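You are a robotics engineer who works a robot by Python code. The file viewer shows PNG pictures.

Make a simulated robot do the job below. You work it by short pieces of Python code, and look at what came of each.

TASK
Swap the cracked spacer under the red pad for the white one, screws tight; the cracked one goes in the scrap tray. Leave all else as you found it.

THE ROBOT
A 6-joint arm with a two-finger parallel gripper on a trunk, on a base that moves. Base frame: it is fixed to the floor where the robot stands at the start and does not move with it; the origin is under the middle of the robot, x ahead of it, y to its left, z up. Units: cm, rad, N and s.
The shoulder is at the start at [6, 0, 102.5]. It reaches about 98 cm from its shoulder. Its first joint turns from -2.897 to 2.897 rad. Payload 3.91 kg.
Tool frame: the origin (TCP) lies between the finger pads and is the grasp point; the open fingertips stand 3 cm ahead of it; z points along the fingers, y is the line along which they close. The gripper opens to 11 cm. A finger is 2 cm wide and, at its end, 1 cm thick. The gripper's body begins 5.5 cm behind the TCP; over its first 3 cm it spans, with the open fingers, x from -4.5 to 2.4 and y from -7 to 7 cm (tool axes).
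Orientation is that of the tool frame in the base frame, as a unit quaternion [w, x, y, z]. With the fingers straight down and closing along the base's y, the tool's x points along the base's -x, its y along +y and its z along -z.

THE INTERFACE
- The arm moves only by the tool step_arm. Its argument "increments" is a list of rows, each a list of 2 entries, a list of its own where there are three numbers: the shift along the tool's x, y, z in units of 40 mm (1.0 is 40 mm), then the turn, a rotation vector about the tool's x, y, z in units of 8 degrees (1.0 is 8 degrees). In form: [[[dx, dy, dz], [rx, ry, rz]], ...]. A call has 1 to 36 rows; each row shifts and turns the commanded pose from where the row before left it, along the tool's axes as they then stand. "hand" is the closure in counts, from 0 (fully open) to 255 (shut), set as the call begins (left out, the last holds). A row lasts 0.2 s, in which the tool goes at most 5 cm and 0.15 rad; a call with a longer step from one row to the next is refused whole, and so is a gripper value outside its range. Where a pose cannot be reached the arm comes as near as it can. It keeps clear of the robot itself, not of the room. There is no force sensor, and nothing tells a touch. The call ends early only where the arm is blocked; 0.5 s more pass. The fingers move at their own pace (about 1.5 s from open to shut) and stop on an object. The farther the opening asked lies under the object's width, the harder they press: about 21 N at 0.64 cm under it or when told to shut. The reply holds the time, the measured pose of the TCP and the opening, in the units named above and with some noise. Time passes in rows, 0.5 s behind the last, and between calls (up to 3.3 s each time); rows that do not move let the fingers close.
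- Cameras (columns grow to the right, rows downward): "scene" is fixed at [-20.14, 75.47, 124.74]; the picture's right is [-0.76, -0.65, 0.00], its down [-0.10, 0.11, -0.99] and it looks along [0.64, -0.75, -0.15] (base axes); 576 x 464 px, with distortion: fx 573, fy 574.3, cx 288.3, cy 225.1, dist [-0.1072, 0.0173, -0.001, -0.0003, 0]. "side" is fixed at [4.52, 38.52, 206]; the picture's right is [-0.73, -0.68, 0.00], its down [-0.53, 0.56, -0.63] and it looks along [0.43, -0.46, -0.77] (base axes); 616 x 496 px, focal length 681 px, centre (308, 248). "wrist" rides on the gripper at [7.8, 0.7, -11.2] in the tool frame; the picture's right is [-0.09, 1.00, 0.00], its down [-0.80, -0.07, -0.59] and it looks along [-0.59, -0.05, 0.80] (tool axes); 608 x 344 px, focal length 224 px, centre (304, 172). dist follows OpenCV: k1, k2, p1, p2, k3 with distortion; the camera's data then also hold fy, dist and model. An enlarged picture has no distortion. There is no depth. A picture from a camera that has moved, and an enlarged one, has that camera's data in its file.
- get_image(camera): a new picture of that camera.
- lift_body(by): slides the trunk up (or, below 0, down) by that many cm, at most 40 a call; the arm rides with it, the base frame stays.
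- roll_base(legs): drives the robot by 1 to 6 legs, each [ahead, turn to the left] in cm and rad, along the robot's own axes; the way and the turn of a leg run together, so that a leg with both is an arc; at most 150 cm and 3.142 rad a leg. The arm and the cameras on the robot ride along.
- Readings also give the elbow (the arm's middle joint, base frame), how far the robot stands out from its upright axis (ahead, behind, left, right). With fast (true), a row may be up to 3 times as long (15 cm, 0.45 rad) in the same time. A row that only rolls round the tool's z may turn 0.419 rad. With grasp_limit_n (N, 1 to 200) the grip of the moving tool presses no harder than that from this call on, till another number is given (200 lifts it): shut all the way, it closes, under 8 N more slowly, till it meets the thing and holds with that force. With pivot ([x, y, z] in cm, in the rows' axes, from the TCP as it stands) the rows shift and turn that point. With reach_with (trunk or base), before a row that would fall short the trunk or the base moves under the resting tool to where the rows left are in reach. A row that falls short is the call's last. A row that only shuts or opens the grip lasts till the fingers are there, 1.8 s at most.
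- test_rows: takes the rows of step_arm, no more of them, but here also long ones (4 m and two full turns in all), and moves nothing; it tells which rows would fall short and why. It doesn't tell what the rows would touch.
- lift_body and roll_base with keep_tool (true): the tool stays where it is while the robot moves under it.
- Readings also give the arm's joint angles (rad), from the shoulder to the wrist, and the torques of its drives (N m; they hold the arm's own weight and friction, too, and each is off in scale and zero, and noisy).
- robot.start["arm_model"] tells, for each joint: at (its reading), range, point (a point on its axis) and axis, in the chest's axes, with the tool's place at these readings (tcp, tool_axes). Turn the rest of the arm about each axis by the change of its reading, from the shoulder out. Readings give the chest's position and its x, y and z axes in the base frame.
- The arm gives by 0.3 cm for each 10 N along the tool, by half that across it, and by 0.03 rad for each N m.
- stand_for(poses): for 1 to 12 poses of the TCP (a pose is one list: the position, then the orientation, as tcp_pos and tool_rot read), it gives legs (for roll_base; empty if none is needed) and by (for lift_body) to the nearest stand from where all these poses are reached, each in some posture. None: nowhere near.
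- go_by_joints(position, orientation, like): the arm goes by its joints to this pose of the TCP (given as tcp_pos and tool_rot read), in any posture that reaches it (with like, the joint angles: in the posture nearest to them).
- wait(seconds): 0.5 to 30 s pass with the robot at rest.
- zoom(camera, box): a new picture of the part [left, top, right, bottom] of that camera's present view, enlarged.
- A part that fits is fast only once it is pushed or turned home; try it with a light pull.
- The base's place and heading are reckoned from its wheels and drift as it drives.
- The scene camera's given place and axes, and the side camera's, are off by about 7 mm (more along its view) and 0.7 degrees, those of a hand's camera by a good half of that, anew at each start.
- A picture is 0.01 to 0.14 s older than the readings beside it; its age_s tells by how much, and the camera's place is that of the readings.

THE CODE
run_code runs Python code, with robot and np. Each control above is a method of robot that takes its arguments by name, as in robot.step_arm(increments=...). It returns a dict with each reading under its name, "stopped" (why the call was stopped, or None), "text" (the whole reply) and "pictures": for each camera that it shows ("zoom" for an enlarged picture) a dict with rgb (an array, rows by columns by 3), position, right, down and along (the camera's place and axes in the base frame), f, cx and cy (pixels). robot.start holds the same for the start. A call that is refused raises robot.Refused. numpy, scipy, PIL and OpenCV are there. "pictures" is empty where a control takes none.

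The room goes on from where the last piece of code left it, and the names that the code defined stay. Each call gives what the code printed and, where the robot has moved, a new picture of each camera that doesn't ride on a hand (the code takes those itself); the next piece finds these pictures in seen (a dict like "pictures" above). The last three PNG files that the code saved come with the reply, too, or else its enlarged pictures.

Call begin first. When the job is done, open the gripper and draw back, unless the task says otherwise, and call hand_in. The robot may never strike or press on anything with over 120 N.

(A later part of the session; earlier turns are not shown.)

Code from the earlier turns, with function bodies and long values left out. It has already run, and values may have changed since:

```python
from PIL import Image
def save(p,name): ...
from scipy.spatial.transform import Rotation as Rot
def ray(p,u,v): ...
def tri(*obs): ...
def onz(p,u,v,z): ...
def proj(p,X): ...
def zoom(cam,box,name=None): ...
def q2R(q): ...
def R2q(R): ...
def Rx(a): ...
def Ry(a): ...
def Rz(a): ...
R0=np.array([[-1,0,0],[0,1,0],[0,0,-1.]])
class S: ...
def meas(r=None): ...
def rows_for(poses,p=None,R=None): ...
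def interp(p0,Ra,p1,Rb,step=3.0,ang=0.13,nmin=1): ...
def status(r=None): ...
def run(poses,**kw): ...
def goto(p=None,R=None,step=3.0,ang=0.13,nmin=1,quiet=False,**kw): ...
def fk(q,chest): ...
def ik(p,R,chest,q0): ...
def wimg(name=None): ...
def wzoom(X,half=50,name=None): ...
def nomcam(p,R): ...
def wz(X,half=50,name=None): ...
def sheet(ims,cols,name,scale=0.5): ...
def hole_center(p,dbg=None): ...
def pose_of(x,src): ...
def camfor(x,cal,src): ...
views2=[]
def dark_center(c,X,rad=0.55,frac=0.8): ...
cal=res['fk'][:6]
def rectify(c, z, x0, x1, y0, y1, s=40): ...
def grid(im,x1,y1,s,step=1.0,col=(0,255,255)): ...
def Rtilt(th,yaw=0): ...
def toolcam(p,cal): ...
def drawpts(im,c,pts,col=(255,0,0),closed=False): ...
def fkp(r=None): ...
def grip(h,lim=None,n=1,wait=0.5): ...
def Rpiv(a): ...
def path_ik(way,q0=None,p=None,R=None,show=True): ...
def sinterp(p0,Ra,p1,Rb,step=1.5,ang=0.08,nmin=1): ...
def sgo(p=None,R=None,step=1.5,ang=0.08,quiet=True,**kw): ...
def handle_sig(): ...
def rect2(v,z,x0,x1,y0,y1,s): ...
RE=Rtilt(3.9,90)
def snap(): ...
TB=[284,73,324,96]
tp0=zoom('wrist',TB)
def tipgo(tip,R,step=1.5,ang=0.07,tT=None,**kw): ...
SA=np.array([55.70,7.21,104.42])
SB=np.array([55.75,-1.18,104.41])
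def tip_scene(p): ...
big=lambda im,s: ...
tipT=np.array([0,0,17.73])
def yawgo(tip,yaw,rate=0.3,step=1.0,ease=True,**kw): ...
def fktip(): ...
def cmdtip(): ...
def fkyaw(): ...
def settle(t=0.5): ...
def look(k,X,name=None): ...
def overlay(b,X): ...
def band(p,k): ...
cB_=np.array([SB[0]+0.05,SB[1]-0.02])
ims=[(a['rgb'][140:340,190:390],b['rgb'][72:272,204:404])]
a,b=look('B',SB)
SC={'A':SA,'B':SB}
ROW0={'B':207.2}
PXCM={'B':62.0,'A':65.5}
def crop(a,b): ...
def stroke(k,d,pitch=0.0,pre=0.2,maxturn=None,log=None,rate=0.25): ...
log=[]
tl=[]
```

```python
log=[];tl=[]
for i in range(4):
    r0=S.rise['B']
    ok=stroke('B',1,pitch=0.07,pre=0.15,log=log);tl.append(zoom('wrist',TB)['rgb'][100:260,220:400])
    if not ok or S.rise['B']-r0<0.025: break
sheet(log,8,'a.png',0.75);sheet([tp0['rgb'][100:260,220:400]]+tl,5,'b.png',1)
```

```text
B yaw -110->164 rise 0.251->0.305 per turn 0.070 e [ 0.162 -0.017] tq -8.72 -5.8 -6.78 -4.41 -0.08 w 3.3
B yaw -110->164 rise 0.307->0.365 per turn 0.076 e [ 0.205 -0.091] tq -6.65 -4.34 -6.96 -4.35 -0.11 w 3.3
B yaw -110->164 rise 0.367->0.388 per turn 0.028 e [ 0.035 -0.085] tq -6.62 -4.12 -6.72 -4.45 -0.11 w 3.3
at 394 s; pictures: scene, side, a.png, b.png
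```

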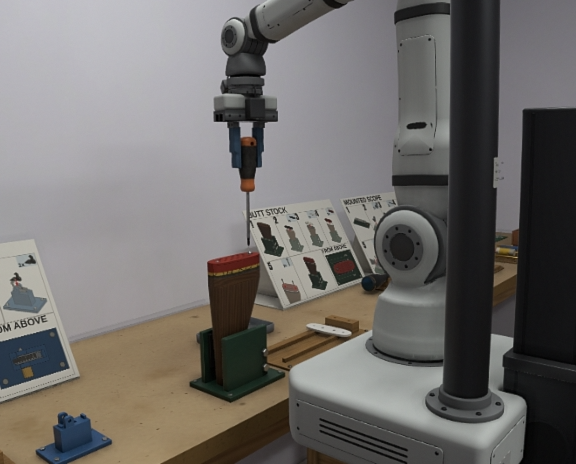

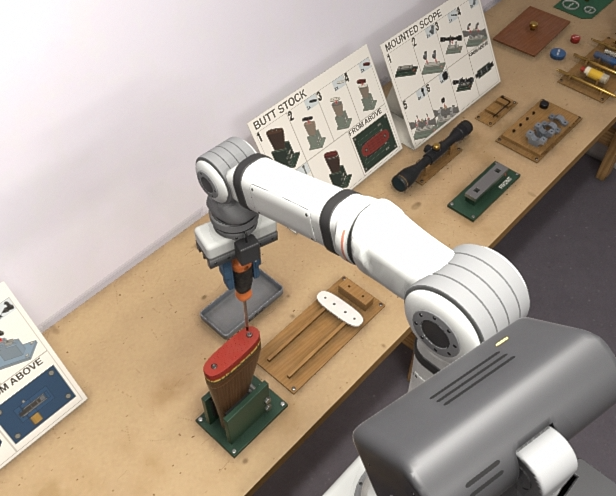

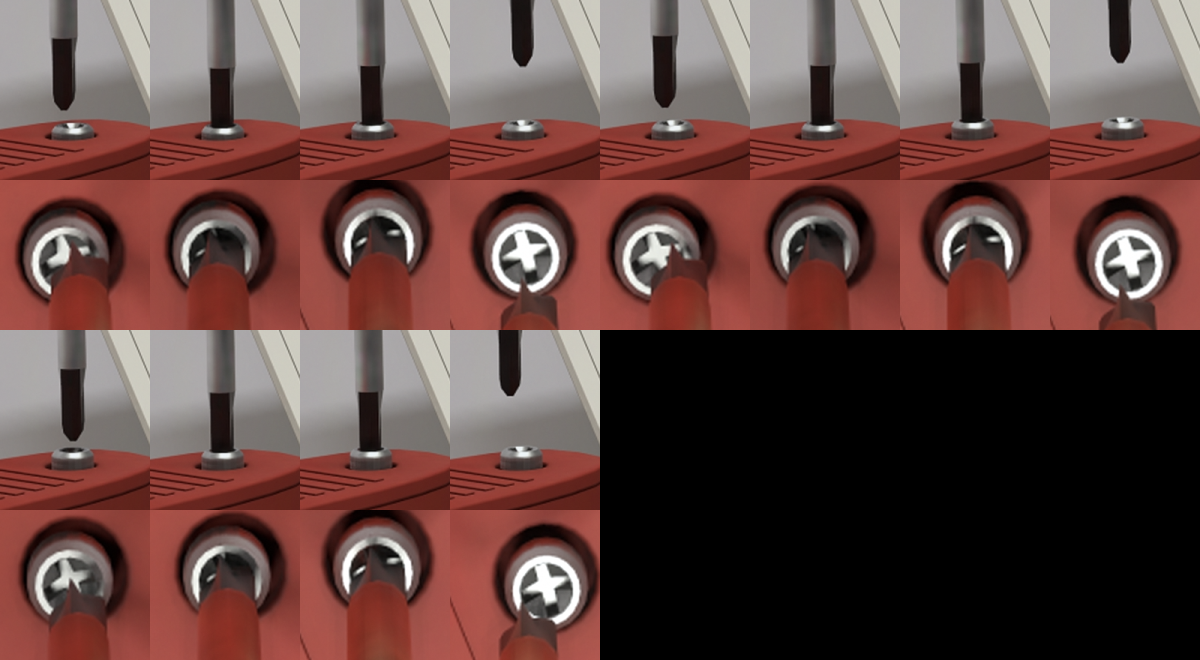

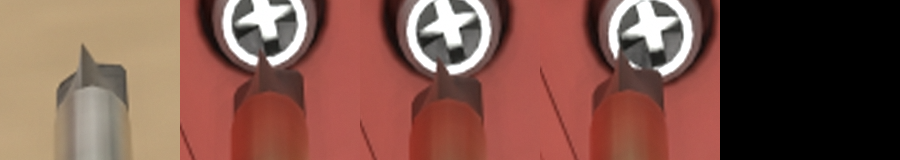

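```python
log=[]
stroke('B',1,pitch=0.0,pre=0.1,log=log)
sheet(log,4,'a.png',1)
yawgo([SB[0],SB[1],107],S.yaw)
yawgo([SA[0],SA[1],107],-99.5,rate=0.3)
yawgo([SA[0]+.03,SA[1]-.04,105.4],-99.5,step=.5);settle()
yawgo([SA[0]+.03,SA[1]-.04,104.7],-99.5,step=.4);settle()
a,b=look('A',SA);print(fktip(),band(a,'A'),S.last['width'])
sheet([a['rgb'],b['rgb']],2,'b.png',1)
```

```text
B yaw -110->164 rise 0.394->0.391 per turn -0.004 e [0.088 0.061] tq -7.49 -4.71 -7.72 -4.86 -0.11 w 3.3
Traceback (most recent call last):
  File "code45", line 6, in <module>
    yawgo([SA[0],SA[1],107],-99.5,rate=0.3)
    ~~~~~^^^^^^^^^^^^^^^^^^^^^^^^^^^^^^^^^^
  File "code39", line 11, in yawgo
    r=run(ps,**kw);S.yaw=yaw
  File "code5", line 35, in run
    r=robot.step_arm(increments=rows_for(ch),**kw); S.last=r
Refused: row 2 steps farther than a row can; nothing moved
at 409 s; pictures: scene, side, a.png
```

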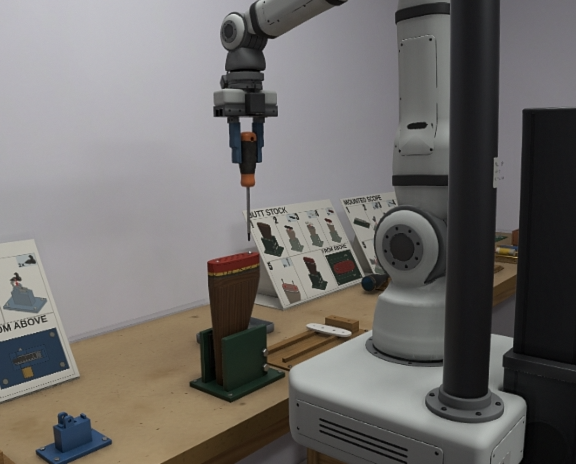

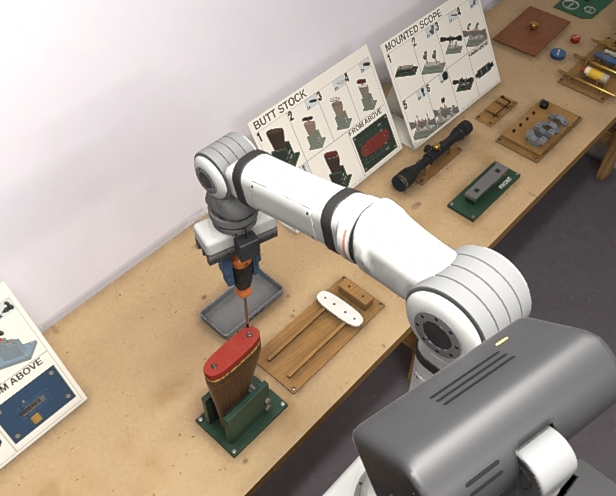

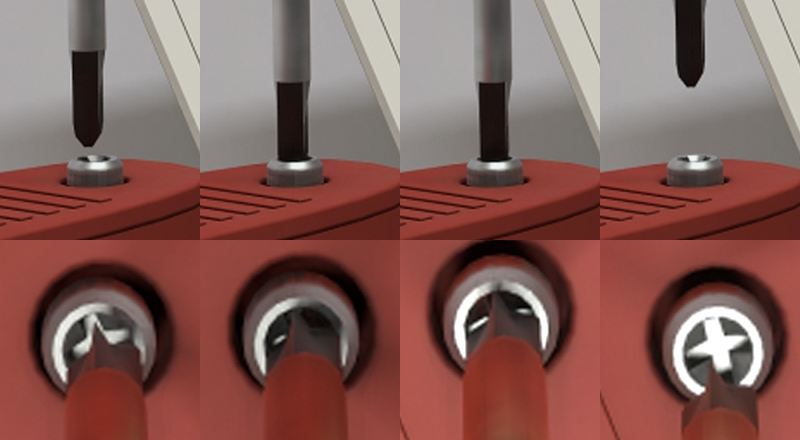

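```python
yawgo([SB[0],SB[1],107],-99.5,rate=0.3)
yawgo([SA[0],SA[1],107],-99.5)
yawgo([SA[0]+.03,SA[1]-.04,105.4],-99.5,step=.5);settle()
yawgo([SA[0]+.03,SA[1]-.04,104.7],-99.5,step=.4);settle()
a,b=look('A',SA);print(fktip(),S.last['width'])
sheet([a['rgb'],b['rgb']],2,'b.png',1)
print(band(a,'A'))
```

```text
[ 55.813   7.179 104.683] 3.3
(np.float64(187.25869642068378), np.float64(274.0))
at 418 s; pictures: scene, side, b.png
```

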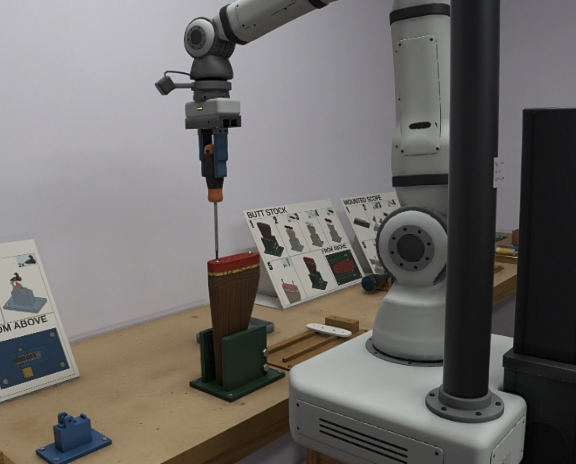

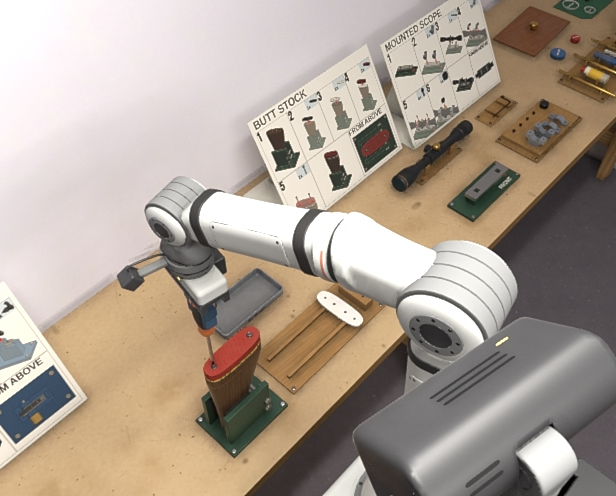

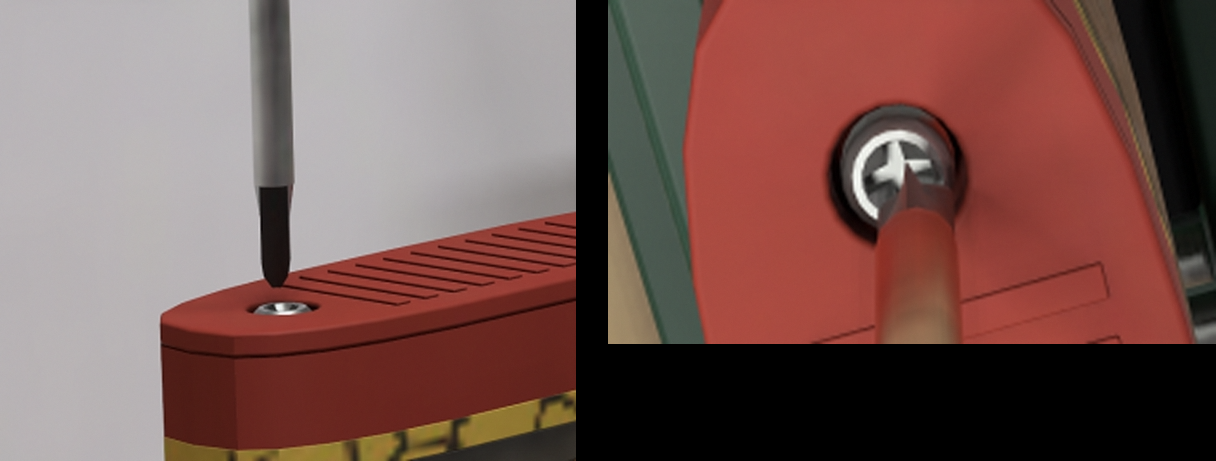

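```python
BX_A=282
xy=SA[:2]+[-0.05,-0.03]
yawgo([*xy,104.4],-99.5,step=.2);settle();print(fktip())
yawgo([*xy,103.8],-99.5,step=.2);settle()
a,b=look('A',SA);print(fktip(),band(a,'A'),S.last['joint torques']);log=[crop(a,b)]
ROW0['A']=band(a,'A')[0]
if abs(ROW0['A']-226.6)<4:
    for y in (-95,-90,-85,-80,-70):
        yawgo([*xy,103.8],y,rate=0.07);print(y,round(fkyaw(),1),S.last['joint torques'][6])
    a,b=look('A',SA);print(band(a,'A'));log.append(crop(a,b))
    yawgo([*xy,105.7],-70,step=.5);settle();a,b=look('A',SA);log.append(crop(a,b));Image.fromarray(overlay(b,SA)).save('b.png')
sheet(log,4,'a.png',1)
```

```text
[ 55.689   7.231 104.358]
[ 55.739   7.241 104.066] (np.float64(227.32821251648846), np.float64(281.0)) [-0.03, -6.95, -0.25, -4.12, 0.01, 0.08, -0.12]
-95 -95.6 -0.11
-90 -90.8 -0.12
-85 -85.5 -0.17
-80 -80.3 -0.14
-70 -70.5 -0.12
(np.float64(227.04558566760392), np.float64(281.0))
at 428 s; pictures: scene, side, b.png, a.png
```

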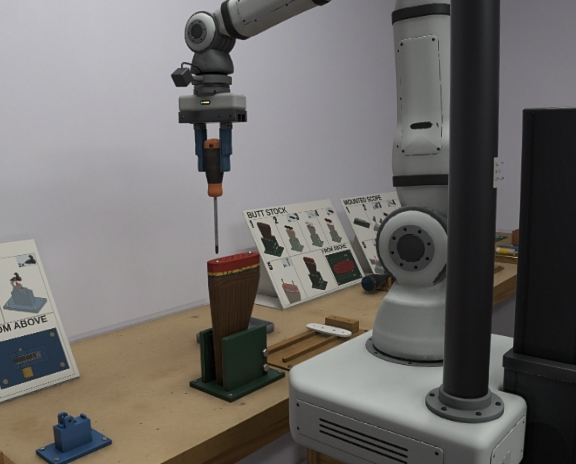

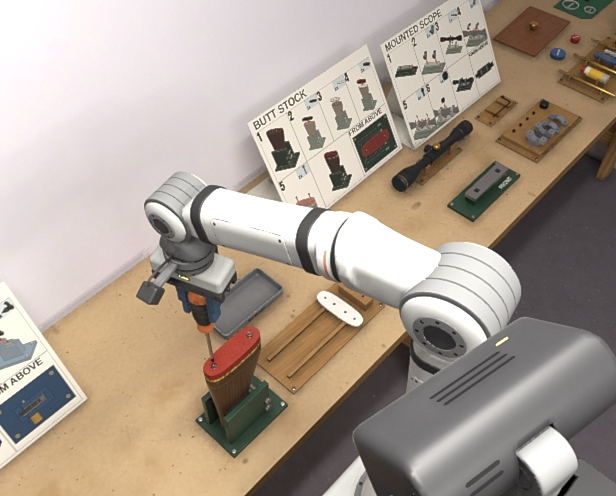

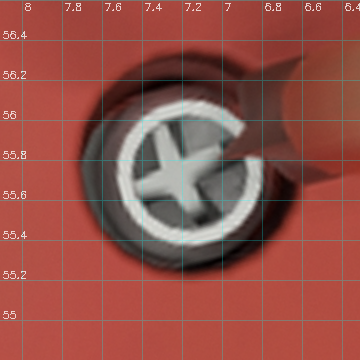

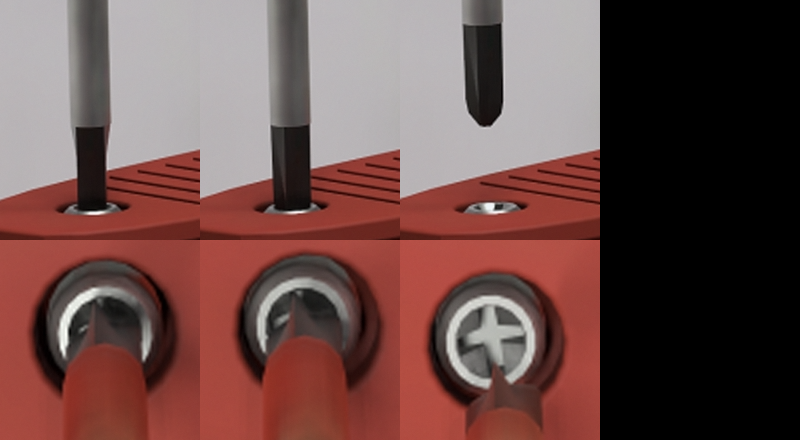

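```python
S.cross['A']=22.0;S.corr['A']=np.array([0.0,-0.04])
log=[];tl=[]
for i in range(9):
    r0=S.rise['A']
    ok=stroke('A',1,pitch=0.07 if r0<0.33 else 0.0,pre=0.13,log=log);tl.append(zoom('wrist',TB)['rgb'][100:260,220:400])
    if not ok or S.rise['A']-r0<0.012: break
sheet(log,12,'a.png',0.5);sheet([tp0['rgb'][100:260,220:400]]+tl,5,'b.png',1)
```

```text
A yaw -78->177 rise 0.006->0.048 per turn 0.059 e [0.093 0.041] tq -7.82 -4.76 -7.1 -4.21 -0.1 w 3.3
A yaw -97->177 rise 0.053->0.108 per turn 0.071 e [ 0.052 -0.01 ] tq -7.37 -3.85 -6.23 -3.77 -0.09 w 3.3
A yaw -97->177 rise 0.113->0.166 per turn 0.070 e [0.101 0.04 ] tq -6.81 -4.06 -6.04 -3.55 -0.15 w 3.3
A yaw -97->177 rise 0.179->0.232 per turn 0.070 e [-0.124 -0.003] tq -6.0 -3.36 -6.05 -3.64 -0.11 w 3.3
A yaw -97->177 rise 0.236->0.289 per turn 0.069 e [ 0.038 -0.088] tq -6.58 -4.06 -6.82 -4.2 -0.11 w 3.3
A yaw -97->177 rise 0.291->0.345 per turn 0.071 e [0.049 0.03 ] tq -6.79 -4.23 -6.03 -3.59 -0.09 w 3.29
A yaw -97->177 rise 0.346->0.378 per turn 0.042 e [-0.056  0.01 ] tq -6.94 -4.06 -5.87 -3.6 -0.11 w 3.29
A yaw -97->177 rise 0.390->0.382 per turn -0.010 e [-0.102 -0.039] tq -7.83 -4.84 -6.86 -4.55 -0.07 w 3.29
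at 538 s; pictures: scene, side, a.png, b.png
```

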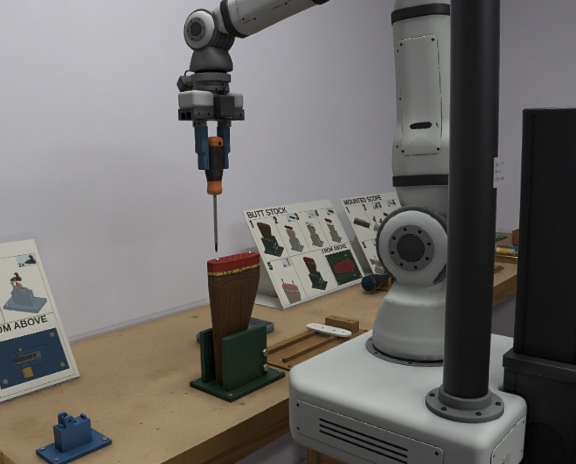

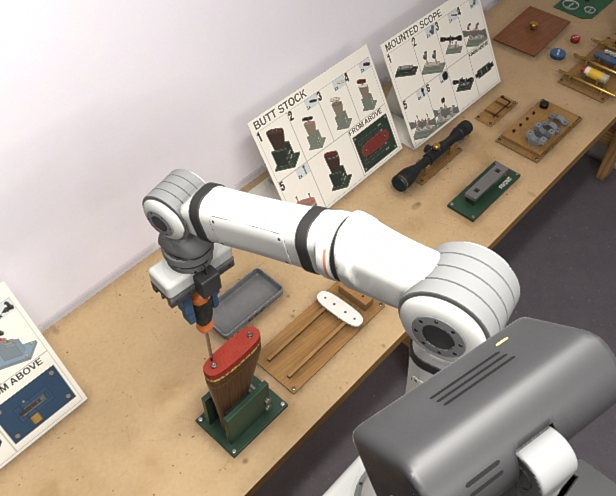

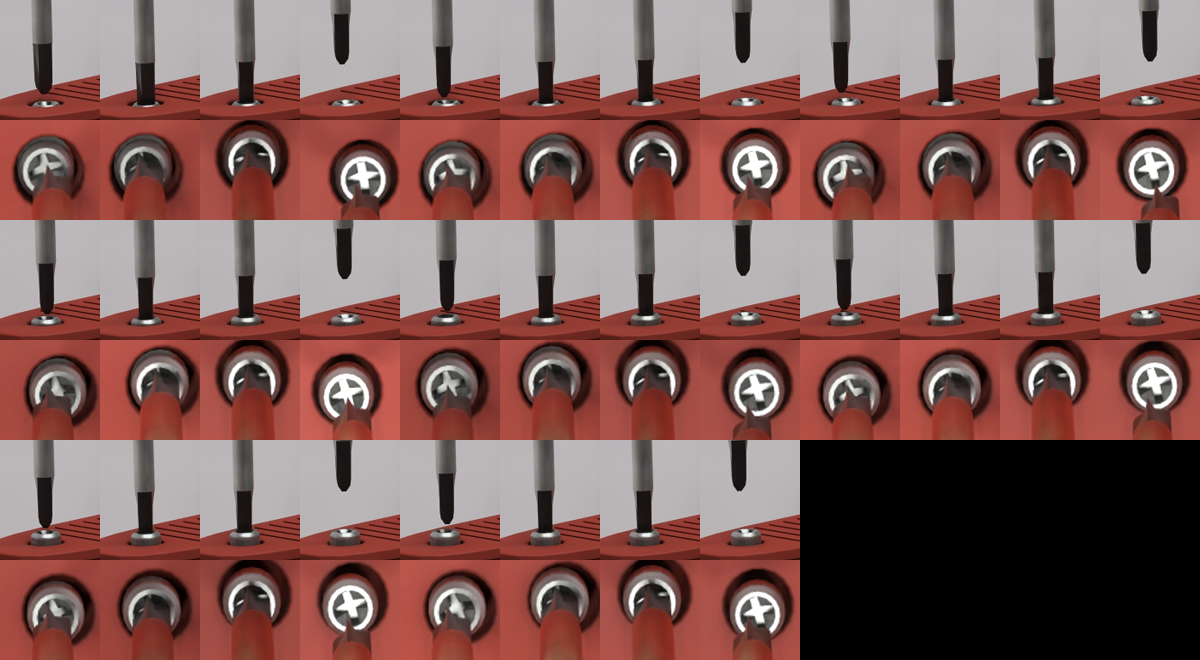

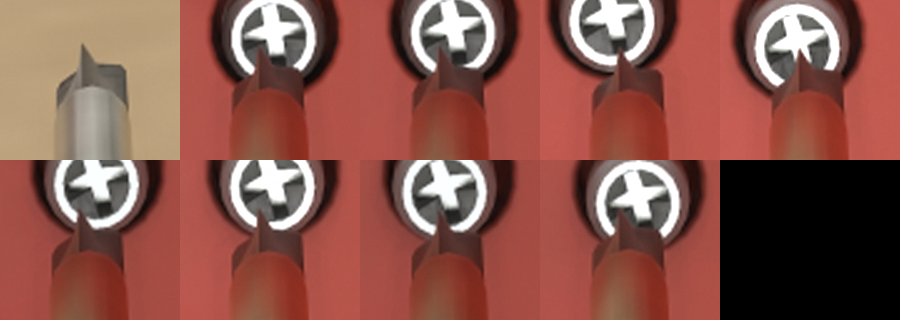

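```python
yawgo([SA[0],SA[1],108],S.yaw)
yawgo([SA[0],SA[1],108],0,rate=0.25)
def driver_to_edge():
    tipgo([60,-16,108],R0,step=1.5)
    tipgo([60,-30,92],R0,step=2)
    tipgo([58,-47,85],Rz(-90)@R0,step=1.5,ang=0.12)
    tipgo([58,-47,85],Rtilt(90,90),ang=0.12)
    tipgo([62,-49,85],Rtilt(45,90));print(S.last['width'])
    tipgo(np.array([46.5,-50,87])+RE@tipT,RE);status()
    sgo([46.5,-50,83.5],RE,step=1)
    for z in (82.3,81.95,81.8):
        sgo([46.5,-50,z],RE,step=0.4);print(fkp()[0],S.last['joint torques'])
driver_to_edge()
zoom('side',[370,220,473,303],'a.png');zoom('wrist',[234,60,374,139],'b.png')
```

```text
3.29
t 562.3 p [ 45.9  -49.87  86.91] err [-0.6   0.13 -0.09] rerr deg [ 0.056 -0.012 -0.731] w 3.29 q [1.442, 1.147, 0.0, 1.766, 1.695, 1.473, 0.23] stop None
[ 45.971 -49.801  82.279] [0.21, -27.55, -0.2, -2.21, 0.22, 1.68, -0.14]
[ 45.978 -49.825  81.991] [-0.02, -27.85, -0.24, -2.21, 0.24, 1.63, -0.15]
[ 45.978 -49.822  81.82 ] [0.13, -26.42, -0.18, -2.16, 0.2, 1.29, -0.13]
at 566 s; pictures: scene, side, a.png, b.png
```

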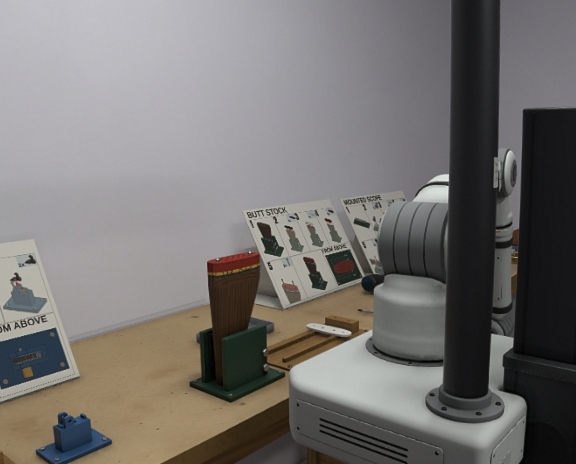

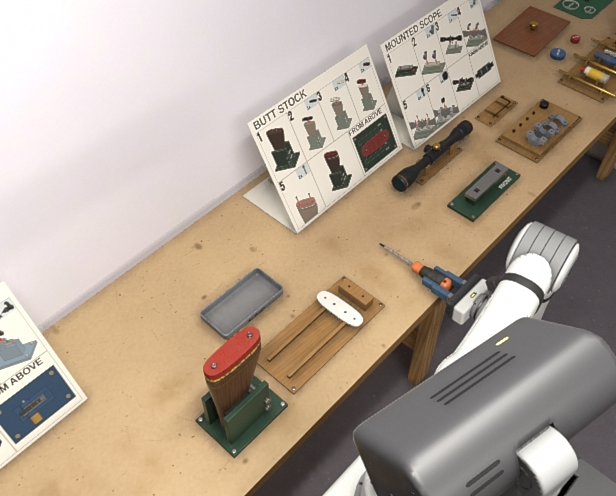

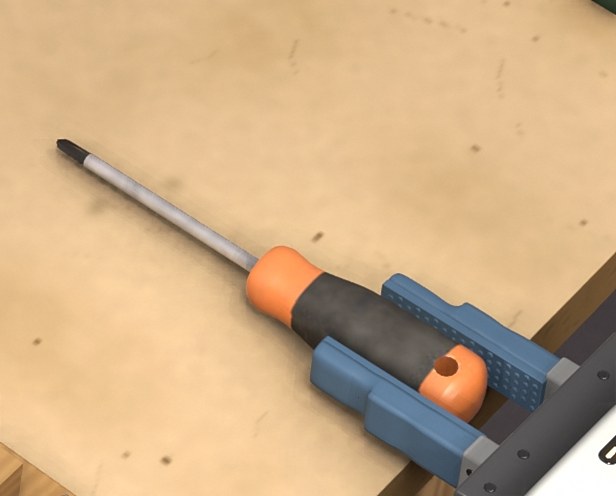

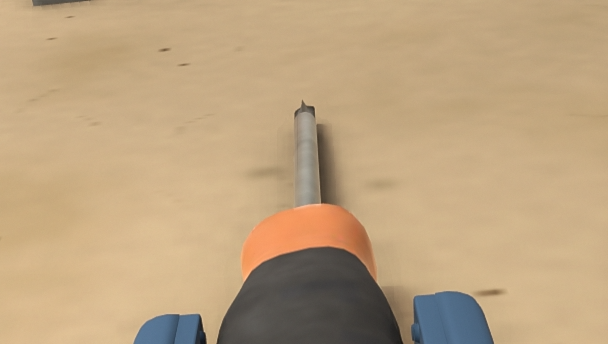

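```python
grip(165);grip(130)
PE2=fkp()
S.p,S.R=fkp();u,s_,v=np.linalg.svd(S.R);S.R=u@v
zoom('wrist',[234,60,374,139],'b.png')
sgo(S.p+[-1.5,0,0],S.R);sgo(S.p+[0,0,10],S.R,step=2)
sgo([50,-48,100],Rtilt(90,90),step=3,ang=0.13)
errs=[]
def rec():
    p,R=fkp();errs.append(np.r_[p-S.p,np.degrees(Rot.from_matrix(R@S.R.T).as_rotvec())]);print(errs[-1])
rec()
sgo([54,-35,108],Rz(-90)@R0,step=3,ang=0.13);rec()
sgo([56,-12,114],Rz(-90)@R0,step=3,ang=0.13,hand=80);rec()
sgo([55.7,3,114],Rz(-90)@R0,step=3,ang=0.13);rec()
```

```text
width 3.88 tq [-0.01, -27.19, -0.26, -1.98, 0.15, 1.31, -0.11]
width 5.37 tq [-0.02, -27.22, -0.27, -1.99, 0.15, 1.31, -0.1]
[ 0.044  0.006  0.031 -0.028  0.087  0.221]
[-0.114  0.12  -0.025 -0.27   0.06   0.212]
[-0.145  0.166 -0.048 -0.448  0.047  0.084]
[-0.087  0.095 -0.161 -0.444  0.042  0.087]
at 582 s; pictures: scene, side, b.png
```

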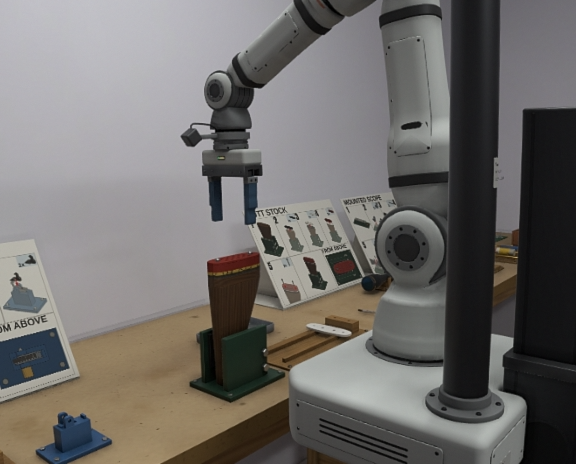

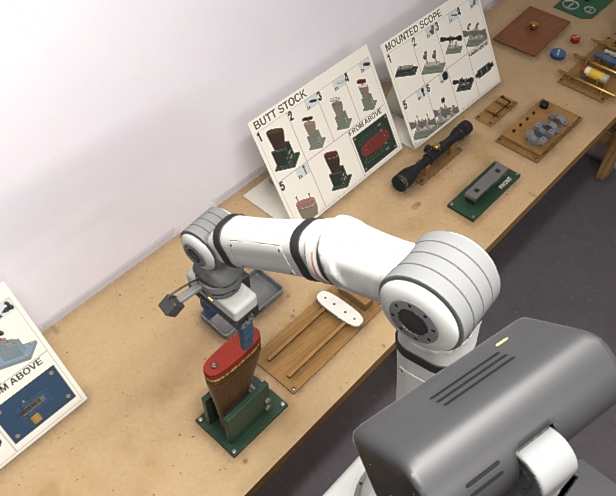

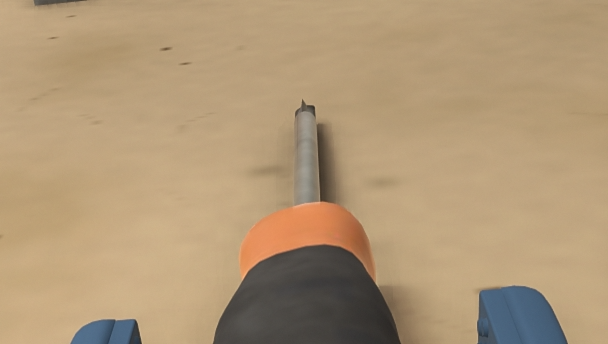

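```python
def resync(e):
    S.p=S.p+e[:3];S.R=Rot.from_rotvec(np.radians(e[3:])).as_matrix()@S.R
resync(np.mean(errs[1:],0)*0.8)
RS=Rz(-90)@R0
sgo([55.73,0,110],RS);settle();errs=[];rec()
pv=wz([55.73,3,104.4],110)
c=camfor(pv,cal,'fk')
i1=grid(rectify(c,104.42,52.5,59,-4.5,10.5,70),59,10.5,70)
cw=camfor(views2[3],cal,'fk')
i2=np.ascontiguousarray(np.rot90(grid(rectify(cw,82.26,50.1,65.1,-31.75,-25.25,70),65.1,-25.25,70),-1))
sheet([i1,i2],1,'a.png',1)
lay=zoom('scene',[200,245,266,298],'b.png')
zoom('scene',[200,255,224,274],'c.png')
print({k:v for k,v in lay.items() if k!='rgb'})
```

```text
[-0.101 -0.006  0.063  0.226  0.079  0.041]
{'position': array([-20.14,  75.47, 124.74]), 'right': array([-0.759, -0.651,  0.   ]), 'down': array([-0.095,  0.111, -0.989]), 'along': array([ 0.644, -0.751, -0.146]), 'f': 4964.4, 'cx': 768.8, 'cy': -172.4, 'age_s': 0.03}
at 584 s; pictures: scene, side, a.png, b.png, c.png
```

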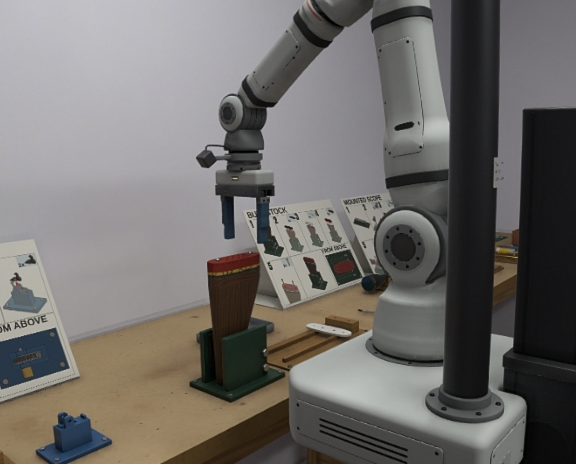

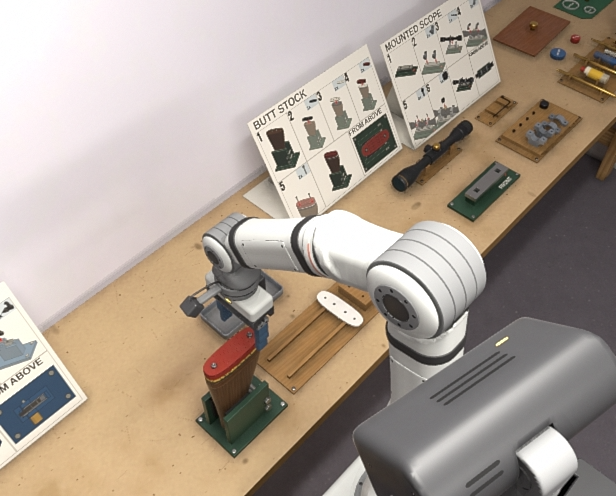

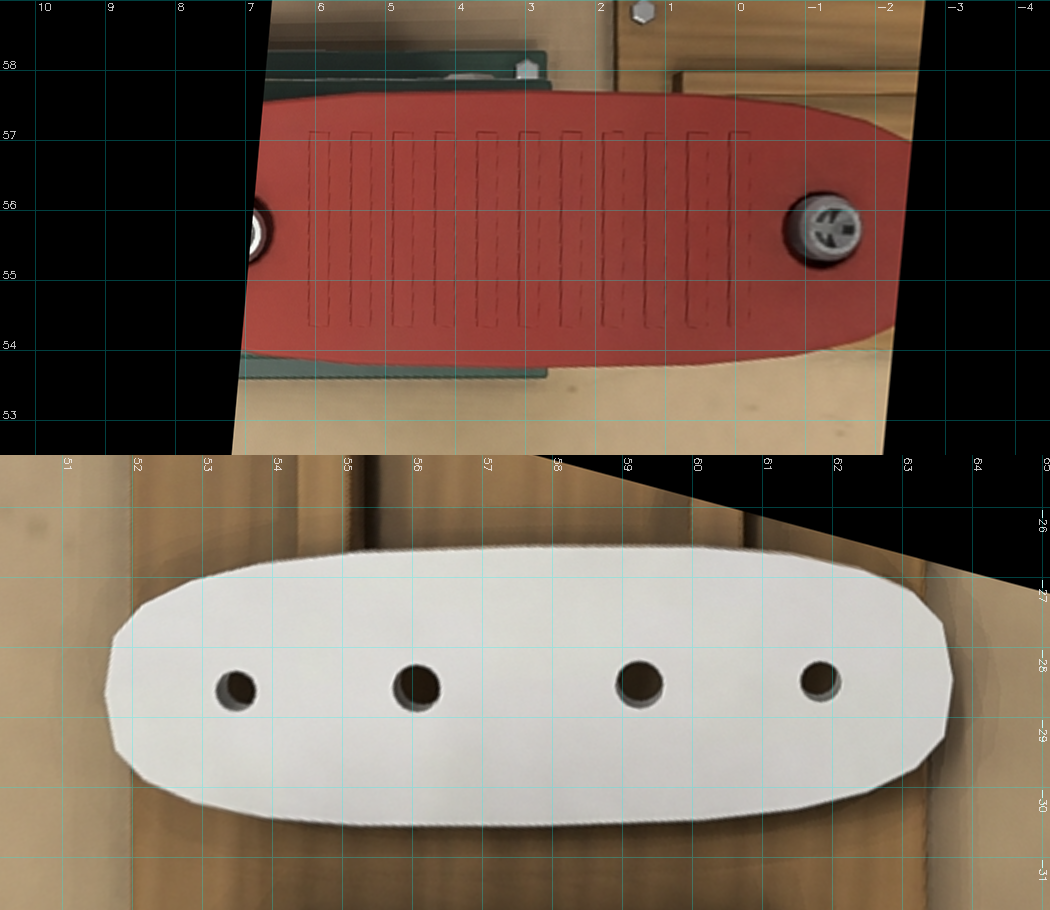

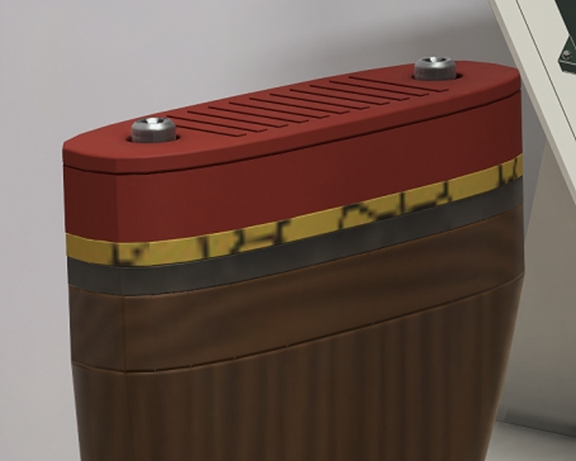

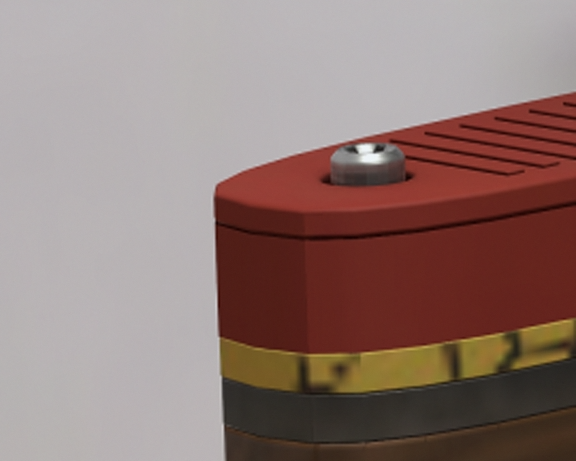

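```python
CS=np.array([55.73,3.01])
def fine(p,R=None,tol=0.06,n=3,point=np.zeros(3)):
    # bring the FK pose of a tool point to p by shifting the commanded pose
    for i in range(n):
        pp,RR=fkp();e=np.array(p)-(pp+RR@point)
        if np.abs(e).max()<tol: break
        goto(S.p+0.8*e,quiet=True);settle()
    pp,RR=fkp();return pp+RR@point
sgo([*CS,108.5],RS,hand=115)
sgo([*CS,105.95],RS,step=0.8);settle()
print(fine([*CS,105.95]));errs=[];rec()
SB2=[196,235,270,294]
ims=[zoom('scene',SB2)['rgb']]
grip(150);grip(255)
padgrasp=fkp();padcmd=(S.p.copy(),S.R.copy());print(padgrasp[0])
WB=[234,40,374,220]
pw0=zoom('wrist',[154,36,454,206]);save(pw0,'b.png')
ims.append(zoom('scene',SB2)['rgb'])
for dz in (0.3,0.6):
    sgo(padcmd[0]+[0,0,dz],step=0.2);settle();print(fkp()[0],S.last['joint torques'],S.last['width']);ims.append(zoom('scene',SB2)['rgb'])
sheet(ims,2,'a.png',1)
```

```text
[ 55.69    3.    105.948]
[-0.062 -0.017 -0.056  0.201  0.038  0.13 ]
width 4.48 tq [-0.02, -12.41, -0.27, -4.98, 0.03, 0.03, -0.11]
width 3.96 tq [-0.06, -12.31, -0.23, -4.89, 0.02, 0.0, -0.11]
[ 55.679   3.073 105.911]
[ 55.747   3.079 106.343] [0.0, -12.73, -0.15, -5.19, 0.02, 0.03, -0.1] 3.96
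[ 55.653   2.999 106.557] [0.0, -12.67, -0.19, -5.2, 0.02, 0.03, -0.1] 3.96
at 595 s; pictures: scene, side, b.png, a.png
```

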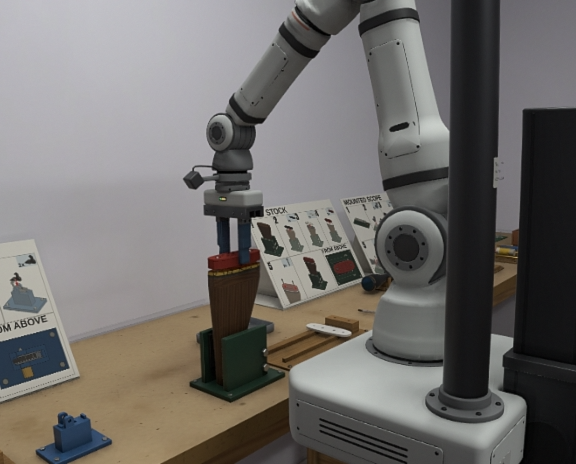

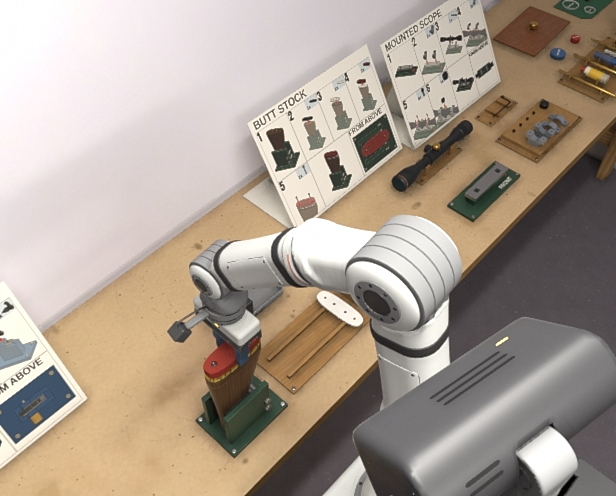

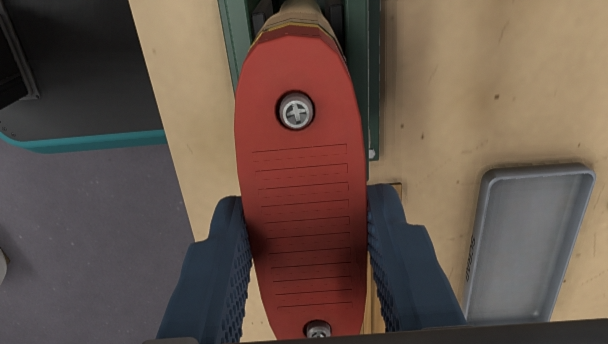

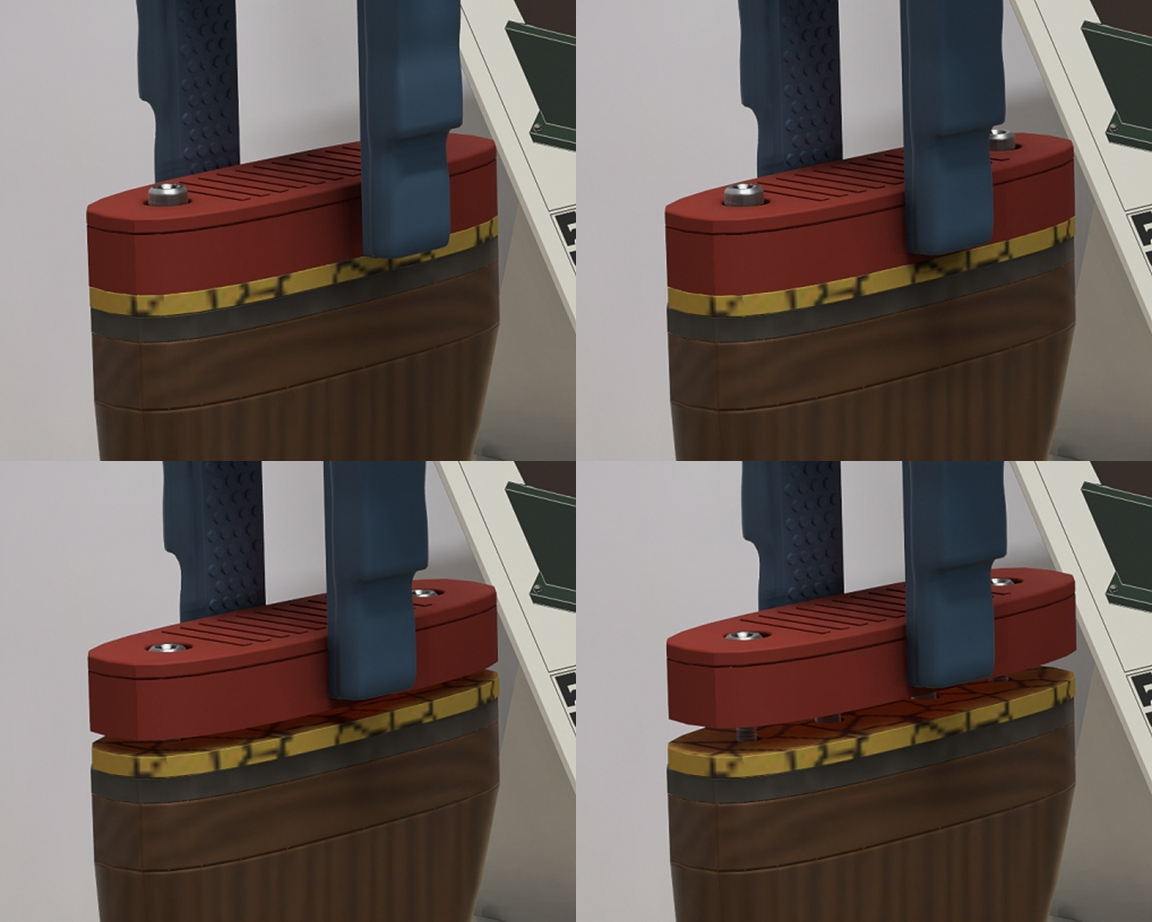

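```python
ims=[]
for dz in (1.0,1.5,2.2,3.0):
    sgo(padcmd[0]+[0,0,dz],step=0.25);settle();print(fkp()[0],S.last['joint torques'],S.last['width']);ims.append(zoom('scene',[196,228,270,287])['rgb'])
sheet(ims,2,'a.png',1)
pw1=zoom('wrist',[154,36,454,206],'b.png')
```

```text
[ 55.709   3.078 107.02 ] [-0.13, -12.49, -0.27, -5.29, 0.02, 0.02, -0.1] 3.96
[ 55.632   2.999 107.507] [-0.03, -12.16, -0.26, -5.32, 0.01, -0.01, -0.11] 3.96
[ 55.674   3.003 108.213] [-0.01, -12.18, -0.19, -5.42, 0.02, 0.0, -0.11] 3.96
[ 55.762   3.012 109.01 ] [-0.02, -11.85, -0.25, -5.44, 0.02, 0.01, -0.11] 3.96
at 601 s; pictures: scene, side, a.png, b.png
```

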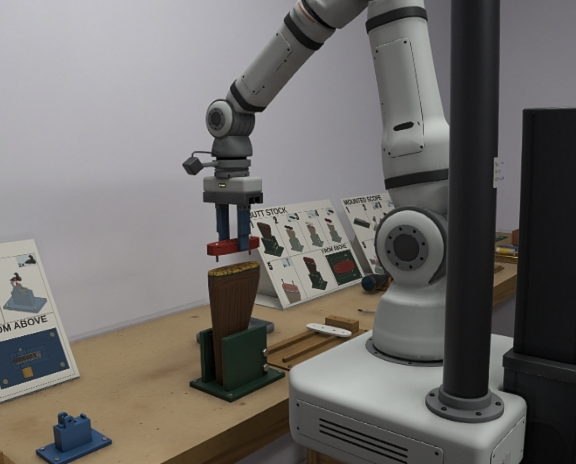

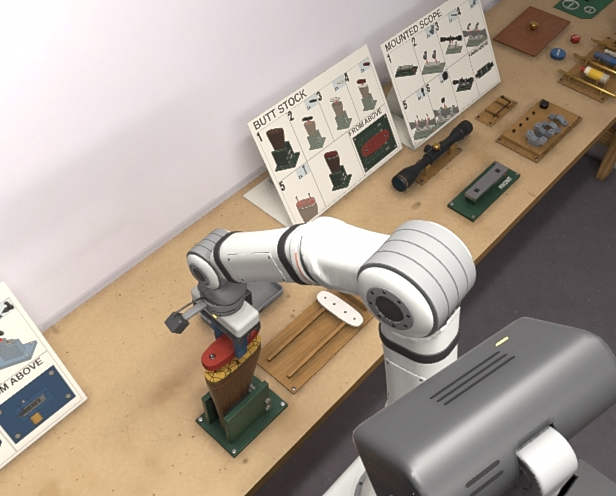

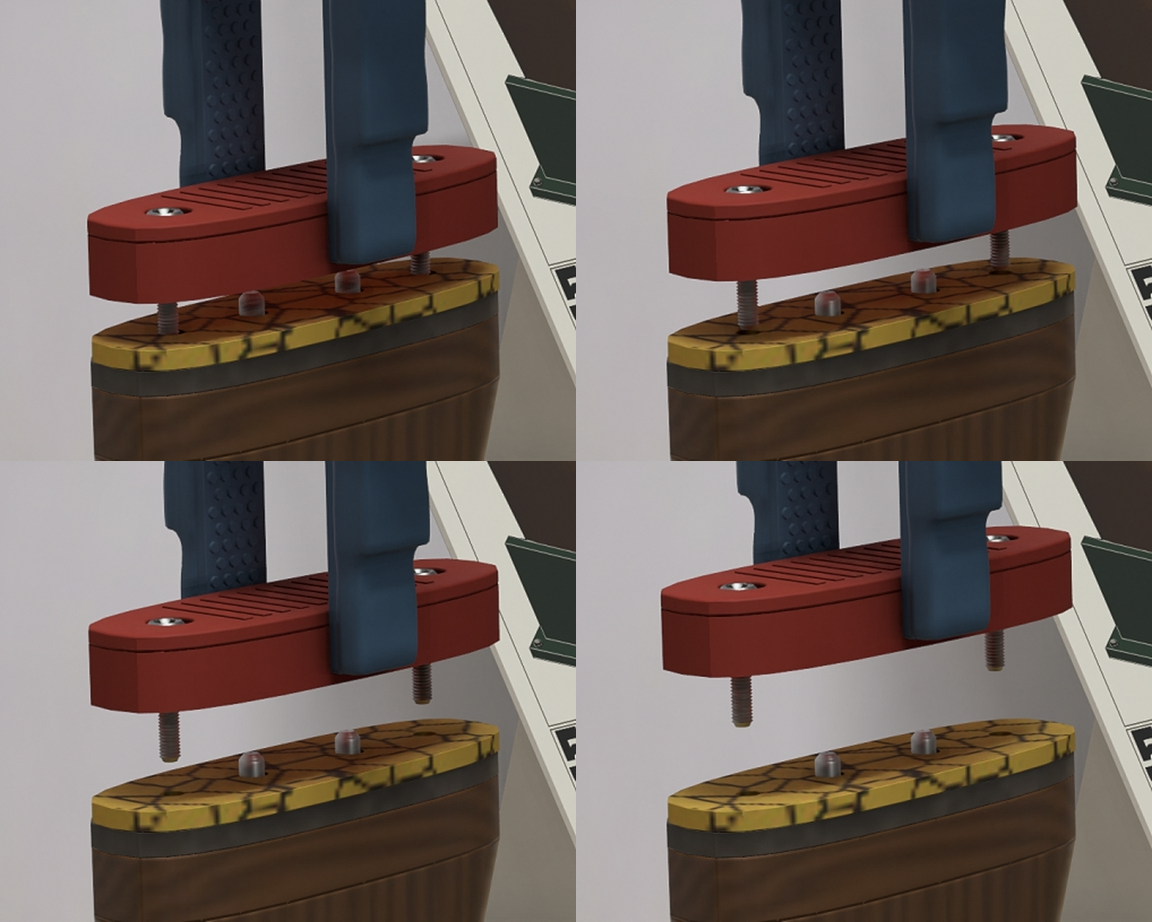

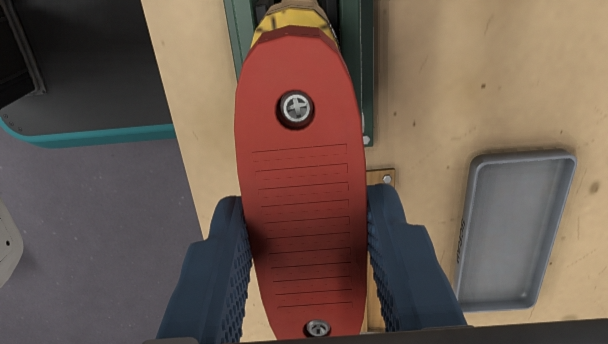

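```python
sgo([*CS,111],RS,step=1)
sgo([57.5,-19.5,110],RS,step=1.5)
sgo([57.5,-19.5,95],R0,step=1.5,ang=0.1)
sgo([57.5,-19.5,88],R0,step=1.2);settle();errs=[];rec()
pr=zoom('wrist',[154,16,454,206],'a.png')
zoom('scene',[260,290,370,378],'b.png');zoom('side',[250,280,390,393],'c.png')
print(S.last['width'])
```

```text
[ 0.041  0.032  0.058  0.252  0.155 -0.084]
3.96
at 613 s; pictures: scene, side, a.png, b.png, c.png
```

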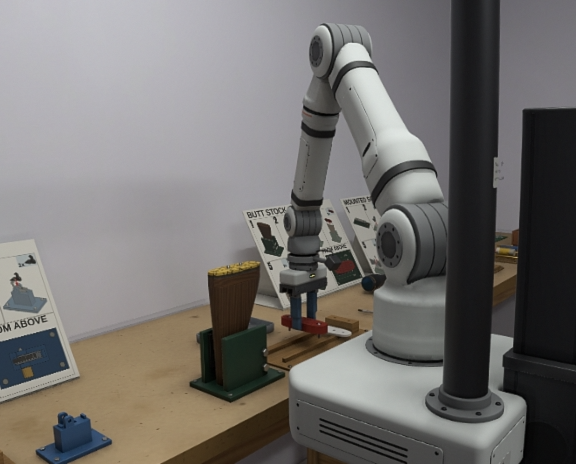

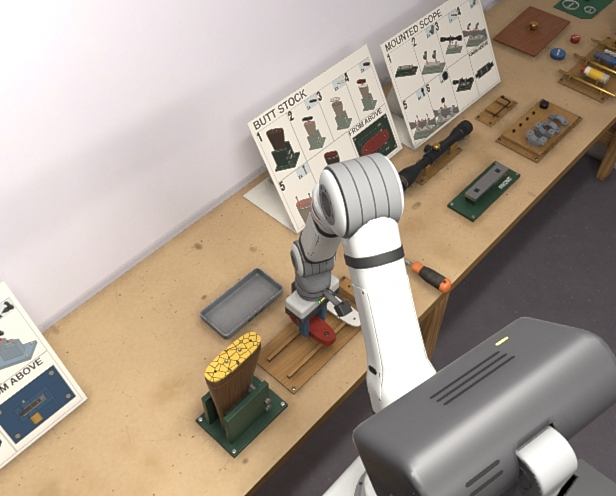

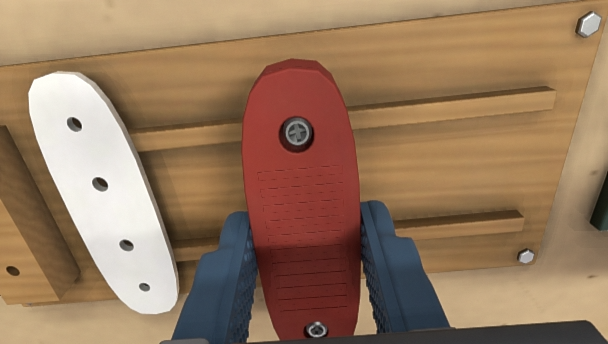

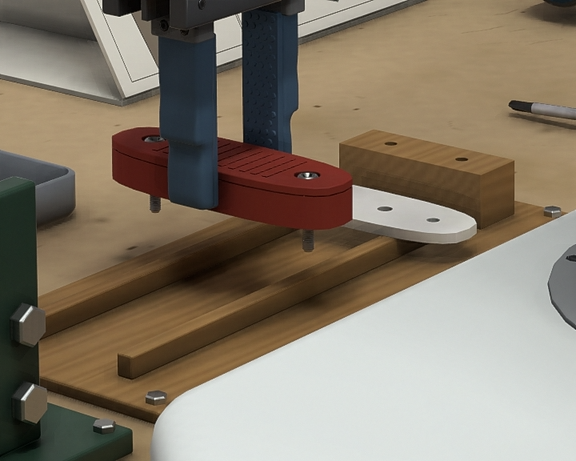

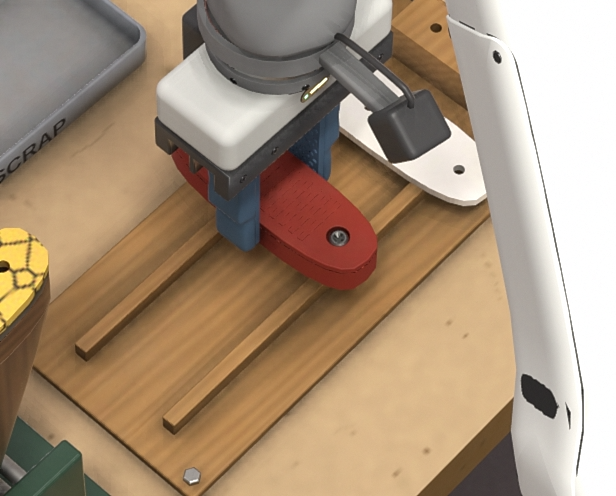

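```python
ims=[]
for z in (86.2,85.6,85.25,85.1,85.0):
    sgo([57.5,-19.5,z],R0,step=0.3);settle();print(z,fkp()[0],S.last['joint torques'],S.last['width']);ims.append(zoom('scene',[275,315,341,368])['rgb'])
sheet(ims[1:],2,'a.png',1)
```

```text
86.2 [ 57.424 -19.398  86.171] [0.04, -21.44, -0.19, -2.93, -0.01, 0.07, -0.11] 3.96
85.6 [ 57.584 -19.482  85.618] [-0.04, -21.8, -0.27, -2.78, 0.01, 0.06, -0.09] 3.96
85.25 [ 57.456 -19.515  85.283] [-0.06, -21.44, -0.26, -2.79, 0.01, 0.06, -0.1] 3.96
85.1 [ 57.375 -19.474  85.024] [-0.01, -21.57, -0.21, -2.71, 0.0, 0.08, -0.1] 3.96
85.0 [ 57.485 -19.531  85.011] [-0.03, -21.58, -0.27, -2.67, 0.01, 0.07, -0.1] 3.96
at 621 s; pictures: scene, side, a.png
```

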